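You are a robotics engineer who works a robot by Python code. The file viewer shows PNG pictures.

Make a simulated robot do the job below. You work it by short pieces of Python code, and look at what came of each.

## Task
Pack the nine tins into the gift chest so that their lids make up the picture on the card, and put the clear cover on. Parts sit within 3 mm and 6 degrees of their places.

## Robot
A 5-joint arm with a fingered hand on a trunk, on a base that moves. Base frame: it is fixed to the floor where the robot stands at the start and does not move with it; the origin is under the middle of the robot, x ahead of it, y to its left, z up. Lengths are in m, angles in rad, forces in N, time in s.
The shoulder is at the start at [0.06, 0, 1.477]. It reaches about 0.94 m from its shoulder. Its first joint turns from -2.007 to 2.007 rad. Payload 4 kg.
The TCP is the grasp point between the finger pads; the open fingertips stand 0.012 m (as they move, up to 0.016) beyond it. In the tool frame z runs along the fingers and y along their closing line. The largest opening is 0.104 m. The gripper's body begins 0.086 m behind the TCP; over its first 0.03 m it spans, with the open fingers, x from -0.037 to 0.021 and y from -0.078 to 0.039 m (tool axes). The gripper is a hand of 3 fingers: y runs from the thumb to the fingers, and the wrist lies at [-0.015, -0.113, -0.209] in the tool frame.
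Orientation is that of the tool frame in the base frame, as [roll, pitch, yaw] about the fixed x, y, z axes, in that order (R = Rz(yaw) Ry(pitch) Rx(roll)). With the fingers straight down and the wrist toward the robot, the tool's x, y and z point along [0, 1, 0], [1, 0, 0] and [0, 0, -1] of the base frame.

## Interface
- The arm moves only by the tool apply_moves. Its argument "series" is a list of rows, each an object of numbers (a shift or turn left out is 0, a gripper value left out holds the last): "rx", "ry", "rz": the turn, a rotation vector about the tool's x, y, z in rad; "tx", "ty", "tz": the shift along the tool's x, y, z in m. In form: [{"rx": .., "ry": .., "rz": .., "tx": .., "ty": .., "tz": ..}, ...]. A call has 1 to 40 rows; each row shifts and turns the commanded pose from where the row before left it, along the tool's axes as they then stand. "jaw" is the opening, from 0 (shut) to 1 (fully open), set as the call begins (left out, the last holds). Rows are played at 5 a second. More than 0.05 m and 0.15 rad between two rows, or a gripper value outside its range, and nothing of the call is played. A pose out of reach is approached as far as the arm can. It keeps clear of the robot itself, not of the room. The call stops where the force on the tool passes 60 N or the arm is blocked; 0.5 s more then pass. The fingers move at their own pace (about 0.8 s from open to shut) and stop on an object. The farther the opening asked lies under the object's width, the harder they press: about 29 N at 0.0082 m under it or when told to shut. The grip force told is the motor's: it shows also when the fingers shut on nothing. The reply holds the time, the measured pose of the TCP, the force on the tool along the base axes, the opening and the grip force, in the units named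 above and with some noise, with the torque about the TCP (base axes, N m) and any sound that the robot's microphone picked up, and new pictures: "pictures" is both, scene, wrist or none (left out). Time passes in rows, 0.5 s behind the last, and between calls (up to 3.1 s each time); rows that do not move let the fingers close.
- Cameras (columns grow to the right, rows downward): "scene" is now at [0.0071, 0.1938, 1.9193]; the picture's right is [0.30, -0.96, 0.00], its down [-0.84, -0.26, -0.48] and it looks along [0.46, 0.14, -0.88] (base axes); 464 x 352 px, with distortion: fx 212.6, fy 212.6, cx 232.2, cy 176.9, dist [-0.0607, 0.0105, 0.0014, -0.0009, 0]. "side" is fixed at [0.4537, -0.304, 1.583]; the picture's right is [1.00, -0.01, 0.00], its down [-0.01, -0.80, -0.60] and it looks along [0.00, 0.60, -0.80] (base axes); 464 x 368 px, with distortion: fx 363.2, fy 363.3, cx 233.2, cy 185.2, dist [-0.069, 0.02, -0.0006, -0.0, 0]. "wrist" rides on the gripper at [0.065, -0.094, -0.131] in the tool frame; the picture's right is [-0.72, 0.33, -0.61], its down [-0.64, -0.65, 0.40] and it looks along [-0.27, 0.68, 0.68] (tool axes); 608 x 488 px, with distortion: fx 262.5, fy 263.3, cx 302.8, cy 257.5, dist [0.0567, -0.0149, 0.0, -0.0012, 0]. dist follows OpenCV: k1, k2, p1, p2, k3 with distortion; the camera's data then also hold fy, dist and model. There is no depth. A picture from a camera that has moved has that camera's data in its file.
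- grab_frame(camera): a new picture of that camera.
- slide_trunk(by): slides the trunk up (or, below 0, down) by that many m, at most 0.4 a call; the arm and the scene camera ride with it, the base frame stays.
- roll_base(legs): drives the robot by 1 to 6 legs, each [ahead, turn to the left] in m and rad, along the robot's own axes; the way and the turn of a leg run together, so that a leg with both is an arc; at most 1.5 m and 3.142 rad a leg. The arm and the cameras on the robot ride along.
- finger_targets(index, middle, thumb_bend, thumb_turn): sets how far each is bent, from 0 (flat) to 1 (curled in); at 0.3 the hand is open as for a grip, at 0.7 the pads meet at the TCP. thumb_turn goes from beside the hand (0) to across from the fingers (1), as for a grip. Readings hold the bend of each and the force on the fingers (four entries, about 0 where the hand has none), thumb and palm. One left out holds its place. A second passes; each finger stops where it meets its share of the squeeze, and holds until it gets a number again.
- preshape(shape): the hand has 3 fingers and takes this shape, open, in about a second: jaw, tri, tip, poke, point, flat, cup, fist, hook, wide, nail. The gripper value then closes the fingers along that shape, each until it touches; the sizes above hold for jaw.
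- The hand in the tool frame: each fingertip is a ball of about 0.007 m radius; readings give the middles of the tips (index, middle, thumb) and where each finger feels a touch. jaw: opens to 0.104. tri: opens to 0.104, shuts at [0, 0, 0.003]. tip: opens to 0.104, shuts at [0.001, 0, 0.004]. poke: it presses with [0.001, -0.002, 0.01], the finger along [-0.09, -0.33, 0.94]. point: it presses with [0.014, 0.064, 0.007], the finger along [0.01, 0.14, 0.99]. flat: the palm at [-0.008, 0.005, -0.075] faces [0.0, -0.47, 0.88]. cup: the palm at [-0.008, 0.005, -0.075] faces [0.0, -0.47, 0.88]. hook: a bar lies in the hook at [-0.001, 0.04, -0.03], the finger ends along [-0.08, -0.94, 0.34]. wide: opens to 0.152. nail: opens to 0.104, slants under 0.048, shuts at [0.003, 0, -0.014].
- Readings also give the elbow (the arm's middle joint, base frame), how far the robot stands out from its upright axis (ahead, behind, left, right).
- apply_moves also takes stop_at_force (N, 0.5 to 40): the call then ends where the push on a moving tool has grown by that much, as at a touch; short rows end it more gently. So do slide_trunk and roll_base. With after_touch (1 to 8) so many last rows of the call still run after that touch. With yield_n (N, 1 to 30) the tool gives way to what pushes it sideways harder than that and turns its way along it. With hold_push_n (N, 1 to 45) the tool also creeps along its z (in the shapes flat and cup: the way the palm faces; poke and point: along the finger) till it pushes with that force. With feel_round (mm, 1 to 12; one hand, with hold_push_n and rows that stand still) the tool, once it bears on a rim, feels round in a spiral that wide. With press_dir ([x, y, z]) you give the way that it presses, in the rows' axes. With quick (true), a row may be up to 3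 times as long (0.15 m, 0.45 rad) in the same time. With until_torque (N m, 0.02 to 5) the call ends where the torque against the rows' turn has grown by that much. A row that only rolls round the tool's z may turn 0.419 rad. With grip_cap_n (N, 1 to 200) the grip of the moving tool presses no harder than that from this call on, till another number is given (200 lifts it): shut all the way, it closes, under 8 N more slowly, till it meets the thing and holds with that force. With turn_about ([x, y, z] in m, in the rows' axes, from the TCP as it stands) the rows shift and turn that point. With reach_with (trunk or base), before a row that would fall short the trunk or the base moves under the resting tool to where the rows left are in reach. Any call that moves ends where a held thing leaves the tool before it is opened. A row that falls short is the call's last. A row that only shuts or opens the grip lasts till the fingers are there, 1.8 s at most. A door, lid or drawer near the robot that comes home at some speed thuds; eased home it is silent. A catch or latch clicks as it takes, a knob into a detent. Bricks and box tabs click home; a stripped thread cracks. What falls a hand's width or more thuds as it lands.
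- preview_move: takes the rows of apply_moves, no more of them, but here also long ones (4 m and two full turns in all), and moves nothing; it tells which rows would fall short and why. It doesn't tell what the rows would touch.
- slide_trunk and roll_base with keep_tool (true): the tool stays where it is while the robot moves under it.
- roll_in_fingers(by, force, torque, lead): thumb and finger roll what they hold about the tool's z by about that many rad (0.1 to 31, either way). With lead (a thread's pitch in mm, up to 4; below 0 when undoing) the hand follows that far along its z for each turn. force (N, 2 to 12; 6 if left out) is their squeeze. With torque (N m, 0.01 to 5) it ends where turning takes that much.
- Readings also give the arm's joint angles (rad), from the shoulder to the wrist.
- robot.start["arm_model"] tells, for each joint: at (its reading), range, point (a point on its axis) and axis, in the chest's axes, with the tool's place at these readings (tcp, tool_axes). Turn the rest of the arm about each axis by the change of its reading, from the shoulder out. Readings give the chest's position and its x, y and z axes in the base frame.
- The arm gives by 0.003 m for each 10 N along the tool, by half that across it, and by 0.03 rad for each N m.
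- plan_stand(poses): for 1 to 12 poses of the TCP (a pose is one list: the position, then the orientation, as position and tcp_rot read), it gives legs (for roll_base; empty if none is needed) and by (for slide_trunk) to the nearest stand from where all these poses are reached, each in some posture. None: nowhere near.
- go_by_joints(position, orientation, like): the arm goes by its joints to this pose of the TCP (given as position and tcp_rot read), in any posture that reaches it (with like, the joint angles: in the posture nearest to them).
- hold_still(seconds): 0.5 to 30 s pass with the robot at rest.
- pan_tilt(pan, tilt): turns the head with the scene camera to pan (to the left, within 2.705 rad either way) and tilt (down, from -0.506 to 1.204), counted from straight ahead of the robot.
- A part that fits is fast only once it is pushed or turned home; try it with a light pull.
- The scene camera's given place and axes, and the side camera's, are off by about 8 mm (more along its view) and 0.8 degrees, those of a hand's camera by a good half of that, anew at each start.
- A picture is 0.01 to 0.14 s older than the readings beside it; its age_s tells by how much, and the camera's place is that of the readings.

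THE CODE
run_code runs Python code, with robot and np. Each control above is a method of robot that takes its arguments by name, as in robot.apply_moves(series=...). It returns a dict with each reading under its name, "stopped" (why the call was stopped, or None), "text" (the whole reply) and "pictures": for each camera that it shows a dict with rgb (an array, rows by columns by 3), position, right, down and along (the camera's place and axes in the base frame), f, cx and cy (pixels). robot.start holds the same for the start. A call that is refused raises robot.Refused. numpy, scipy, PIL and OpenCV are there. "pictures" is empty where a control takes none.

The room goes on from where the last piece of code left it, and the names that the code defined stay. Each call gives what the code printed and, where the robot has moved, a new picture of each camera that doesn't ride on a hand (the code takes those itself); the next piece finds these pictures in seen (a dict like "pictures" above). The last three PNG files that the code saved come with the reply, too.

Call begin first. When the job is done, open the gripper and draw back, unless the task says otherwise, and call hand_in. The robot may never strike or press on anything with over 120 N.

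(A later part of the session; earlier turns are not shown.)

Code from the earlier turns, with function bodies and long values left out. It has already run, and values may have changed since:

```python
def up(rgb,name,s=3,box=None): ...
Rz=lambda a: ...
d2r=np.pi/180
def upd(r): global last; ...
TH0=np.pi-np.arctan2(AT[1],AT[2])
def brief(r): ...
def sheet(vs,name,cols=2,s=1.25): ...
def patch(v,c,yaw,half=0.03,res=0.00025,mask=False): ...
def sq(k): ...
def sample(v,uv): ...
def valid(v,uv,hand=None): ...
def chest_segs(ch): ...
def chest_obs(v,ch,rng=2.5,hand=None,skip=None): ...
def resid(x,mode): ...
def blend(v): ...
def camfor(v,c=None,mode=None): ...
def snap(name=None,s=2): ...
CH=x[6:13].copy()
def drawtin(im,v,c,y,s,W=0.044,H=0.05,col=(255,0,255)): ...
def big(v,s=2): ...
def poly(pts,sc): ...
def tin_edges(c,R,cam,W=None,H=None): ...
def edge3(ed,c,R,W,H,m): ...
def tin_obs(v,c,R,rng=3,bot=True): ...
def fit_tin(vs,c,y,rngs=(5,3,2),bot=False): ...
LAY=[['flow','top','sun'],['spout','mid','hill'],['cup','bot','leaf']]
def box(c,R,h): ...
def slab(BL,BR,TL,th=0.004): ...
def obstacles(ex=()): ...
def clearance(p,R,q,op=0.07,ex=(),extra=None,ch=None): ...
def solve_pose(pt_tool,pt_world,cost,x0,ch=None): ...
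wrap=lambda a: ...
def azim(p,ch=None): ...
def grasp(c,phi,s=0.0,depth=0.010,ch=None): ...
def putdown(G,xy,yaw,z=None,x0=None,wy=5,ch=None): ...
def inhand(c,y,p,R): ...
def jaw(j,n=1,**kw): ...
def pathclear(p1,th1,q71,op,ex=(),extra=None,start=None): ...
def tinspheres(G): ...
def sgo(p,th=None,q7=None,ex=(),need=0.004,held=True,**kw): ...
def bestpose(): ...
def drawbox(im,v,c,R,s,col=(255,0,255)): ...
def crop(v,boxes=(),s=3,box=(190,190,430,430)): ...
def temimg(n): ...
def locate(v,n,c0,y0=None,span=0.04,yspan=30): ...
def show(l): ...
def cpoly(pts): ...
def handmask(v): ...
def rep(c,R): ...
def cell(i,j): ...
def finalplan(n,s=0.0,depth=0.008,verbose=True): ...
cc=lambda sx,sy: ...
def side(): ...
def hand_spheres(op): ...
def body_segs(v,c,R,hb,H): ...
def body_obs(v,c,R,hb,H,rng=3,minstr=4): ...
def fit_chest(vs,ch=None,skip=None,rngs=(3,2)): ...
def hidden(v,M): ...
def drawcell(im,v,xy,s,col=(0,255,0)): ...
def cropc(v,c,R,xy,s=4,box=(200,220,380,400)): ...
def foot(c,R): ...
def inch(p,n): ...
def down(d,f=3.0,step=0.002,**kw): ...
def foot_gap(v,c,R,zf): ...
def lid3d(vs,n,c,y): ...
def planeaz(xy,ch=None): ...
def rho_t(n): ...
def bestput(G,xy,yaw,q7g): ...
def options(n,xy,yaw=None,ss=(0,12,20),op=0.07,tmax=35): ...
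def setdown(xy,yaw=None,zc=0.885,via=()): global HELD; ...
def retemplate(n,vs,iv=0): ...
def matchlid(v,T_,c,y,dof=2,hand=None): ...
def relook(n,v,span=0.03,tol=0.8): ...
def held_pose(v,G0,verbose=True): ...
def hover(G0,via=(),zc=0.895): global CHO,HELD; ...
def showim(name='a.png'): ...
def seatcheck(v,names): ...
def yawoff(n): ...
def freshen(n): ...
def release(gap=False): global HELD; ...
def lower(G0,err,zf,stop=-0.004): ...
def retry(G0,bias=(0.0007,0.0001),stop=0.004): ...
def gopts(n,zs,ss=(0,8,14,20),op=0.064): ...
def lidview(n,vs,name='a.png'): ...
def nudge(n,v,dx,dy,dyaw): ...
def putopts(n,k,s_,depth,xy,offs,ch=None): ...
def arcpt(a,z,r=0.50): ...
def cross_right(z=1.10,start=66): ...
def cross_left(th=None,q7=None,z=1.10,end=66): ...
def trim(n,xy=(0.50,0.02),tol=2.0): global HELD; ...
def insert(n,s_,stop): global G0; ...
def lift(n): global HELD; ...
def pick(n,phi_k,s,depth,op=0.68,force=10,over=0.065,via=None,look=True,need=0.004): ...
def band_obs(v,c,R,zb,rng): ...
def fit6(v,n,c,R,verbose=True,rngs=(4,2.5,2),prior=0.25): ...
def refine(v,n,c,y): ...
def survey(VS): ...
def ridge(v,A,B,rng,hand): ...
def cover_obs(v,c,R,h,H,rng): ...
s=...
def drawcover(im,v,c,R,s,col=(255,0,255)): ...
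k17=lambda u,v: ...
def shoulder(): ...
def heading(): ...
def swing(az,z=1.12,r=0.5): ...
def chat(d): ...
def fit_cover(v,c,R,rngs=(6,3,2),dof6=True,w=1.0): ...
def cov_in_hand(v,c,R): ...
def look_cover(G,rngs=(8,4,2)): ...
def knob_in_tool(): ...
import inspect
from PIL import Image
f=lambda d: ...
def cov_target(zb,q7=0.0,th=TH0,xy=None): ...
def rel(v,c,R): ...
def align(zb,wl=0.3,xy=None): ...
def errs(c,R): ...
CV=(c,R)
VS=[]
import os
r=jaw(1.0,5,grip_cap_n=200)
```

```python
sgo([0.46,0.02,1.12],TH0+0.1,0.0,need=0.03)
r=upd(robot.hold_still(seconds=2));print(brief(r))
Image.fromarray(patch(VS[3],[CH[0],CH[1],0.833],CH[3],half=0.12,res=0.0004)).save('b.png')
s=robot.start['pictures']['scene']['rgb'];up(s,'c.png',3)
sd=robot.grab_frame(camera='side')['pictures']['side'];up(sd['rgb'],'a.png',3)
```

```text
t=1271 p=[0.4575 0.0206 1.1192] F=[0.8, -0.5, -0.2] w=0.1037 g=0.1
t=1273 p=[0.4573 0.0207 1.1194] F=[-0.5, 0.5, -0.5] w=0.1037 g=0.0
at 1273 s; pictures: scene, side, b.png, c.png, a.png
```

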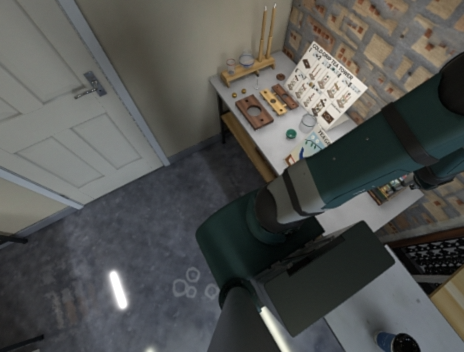

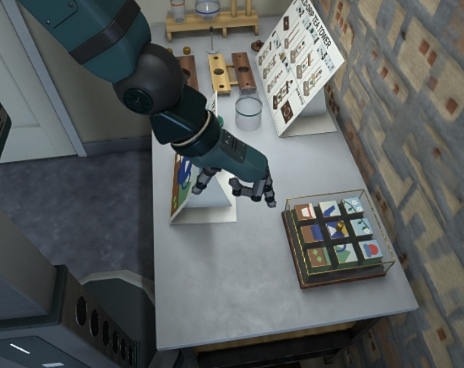

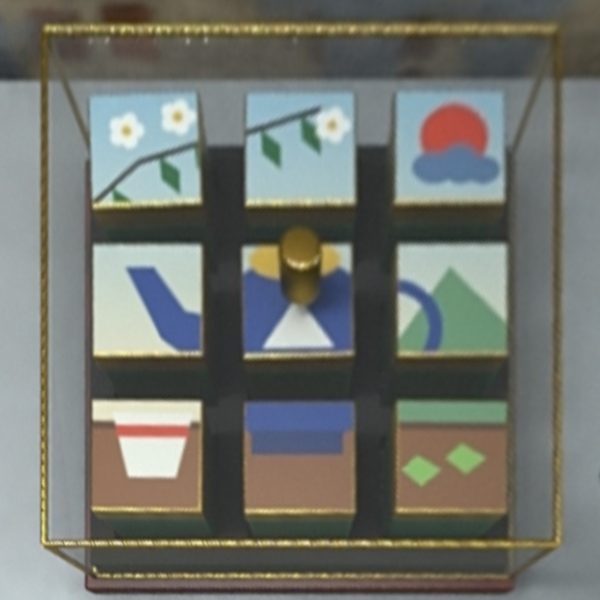

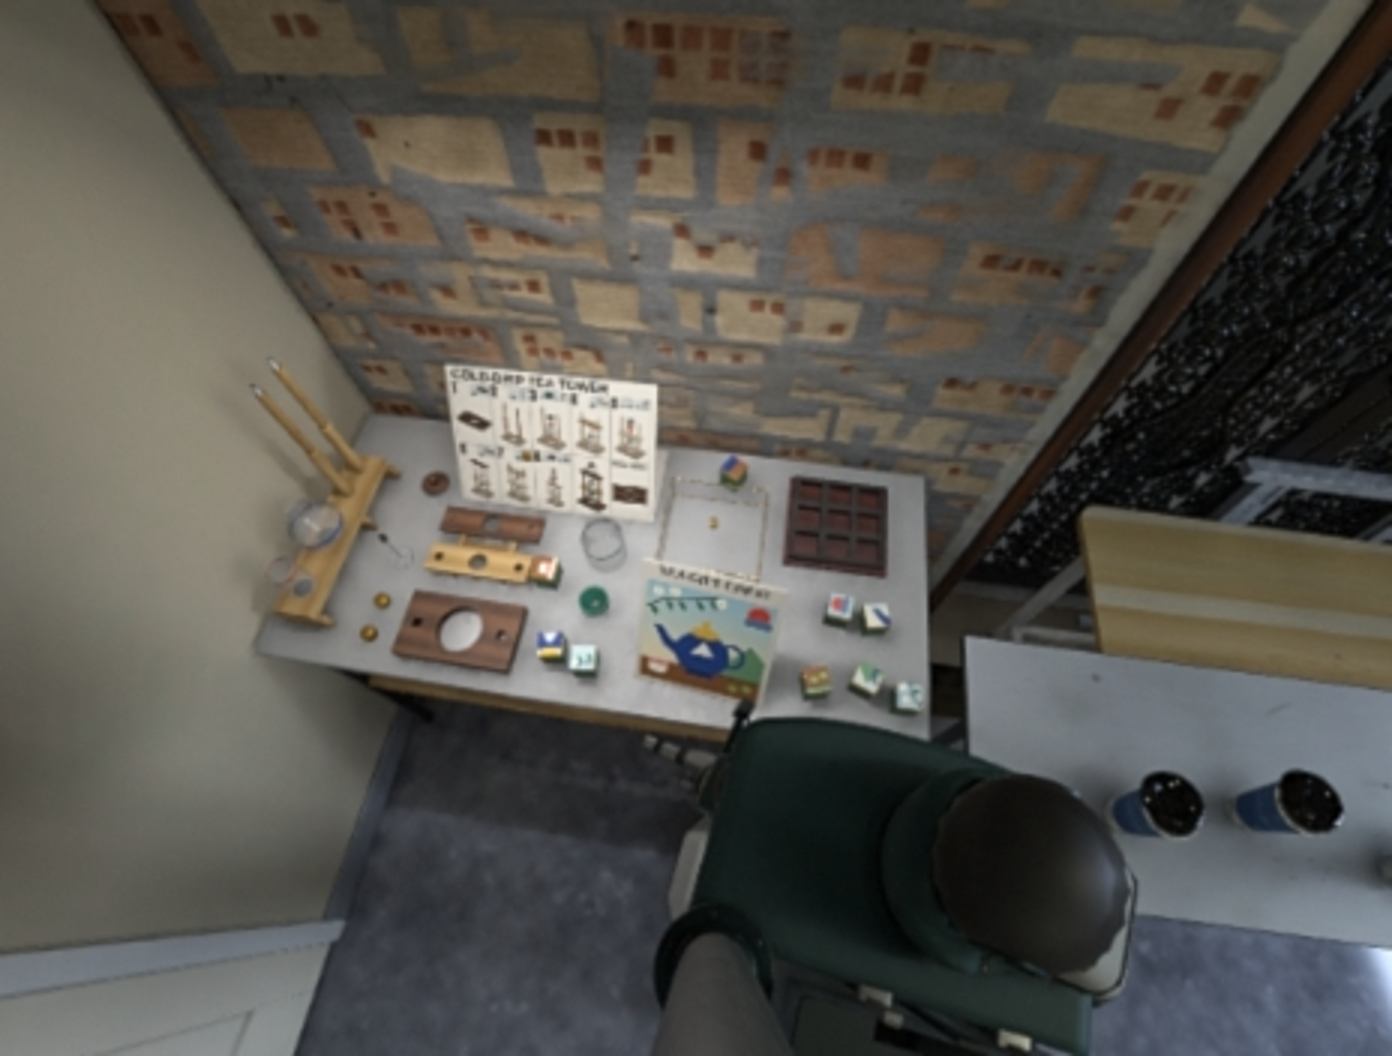

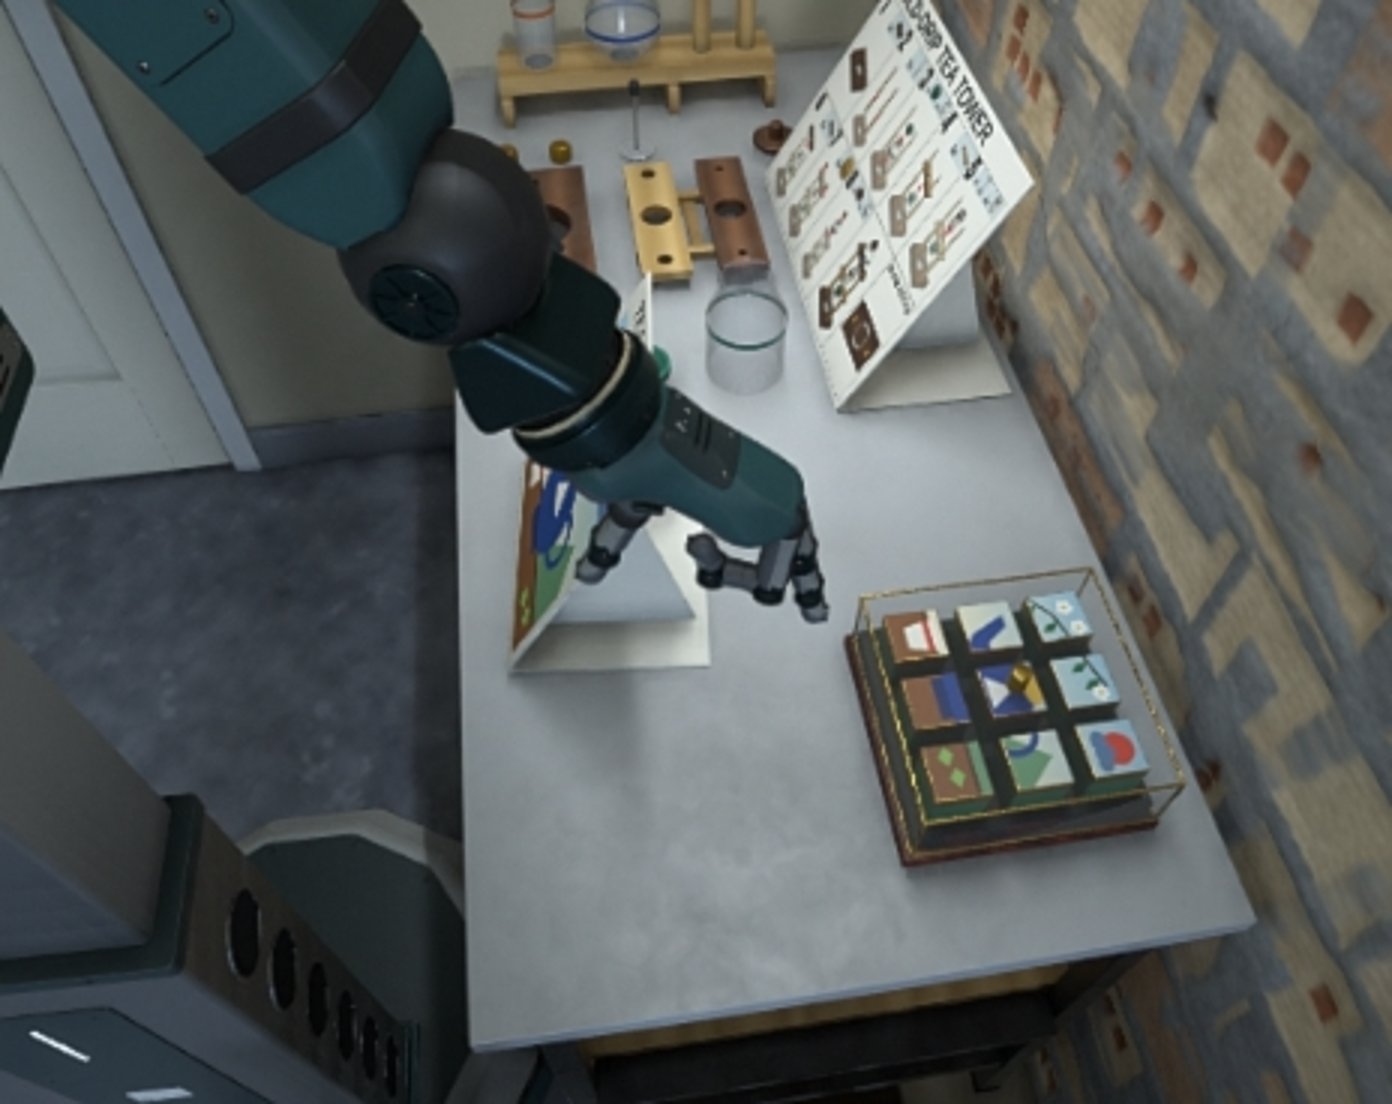

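```python
a=np.asarray(robot.start['pictures']['side']['rgb']).astype(np.uint8);b=np.asarray(sd['rgb']).astype(np.uint8)
print(np.round(robot.start['pictures']['side']['position'],3),np.round(sd['position'],3))
up(np.hstack([a[:, 130:430],b[:, 130:430]]),'a.png',3)
```

```text
[ 0.454 -0.304  1.583] [ 0.454 -0.304  1.583]
at 1273 s; pictures: a.png
```

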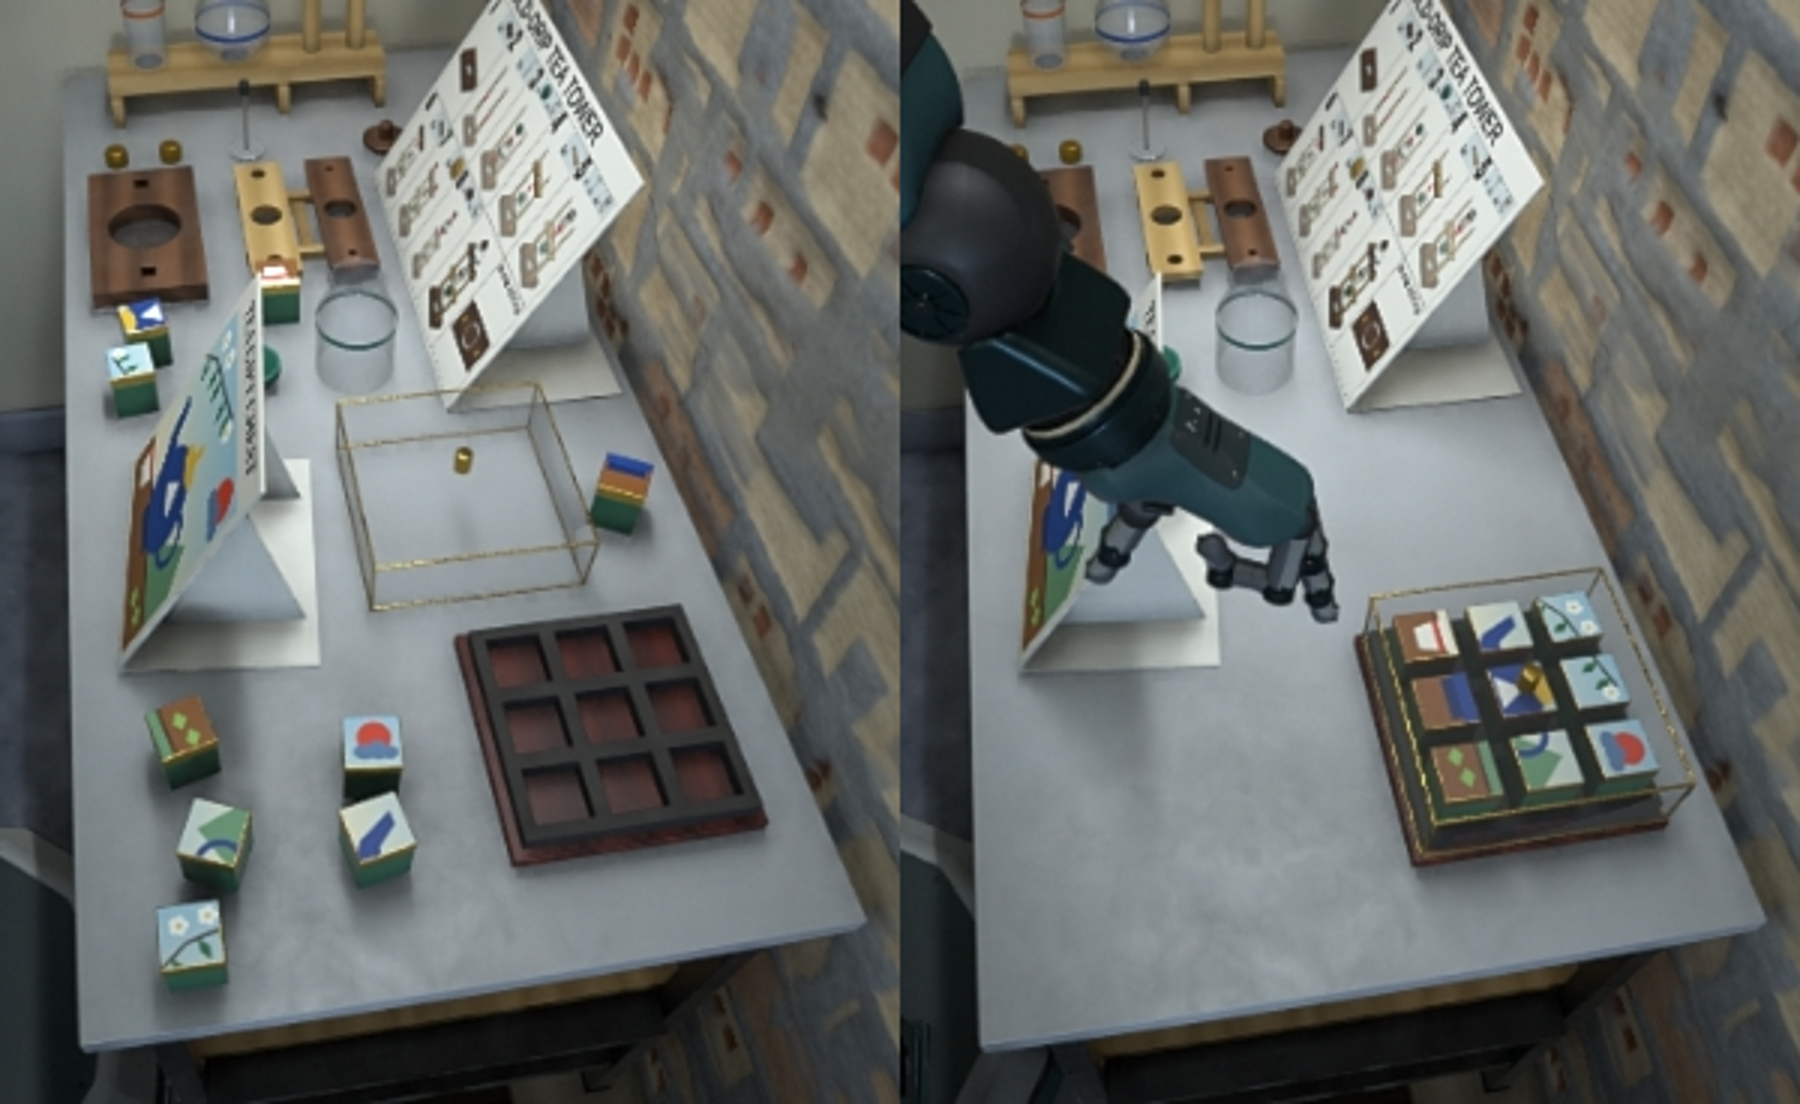

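Request:
hand_in()

```text
Handed in.
```

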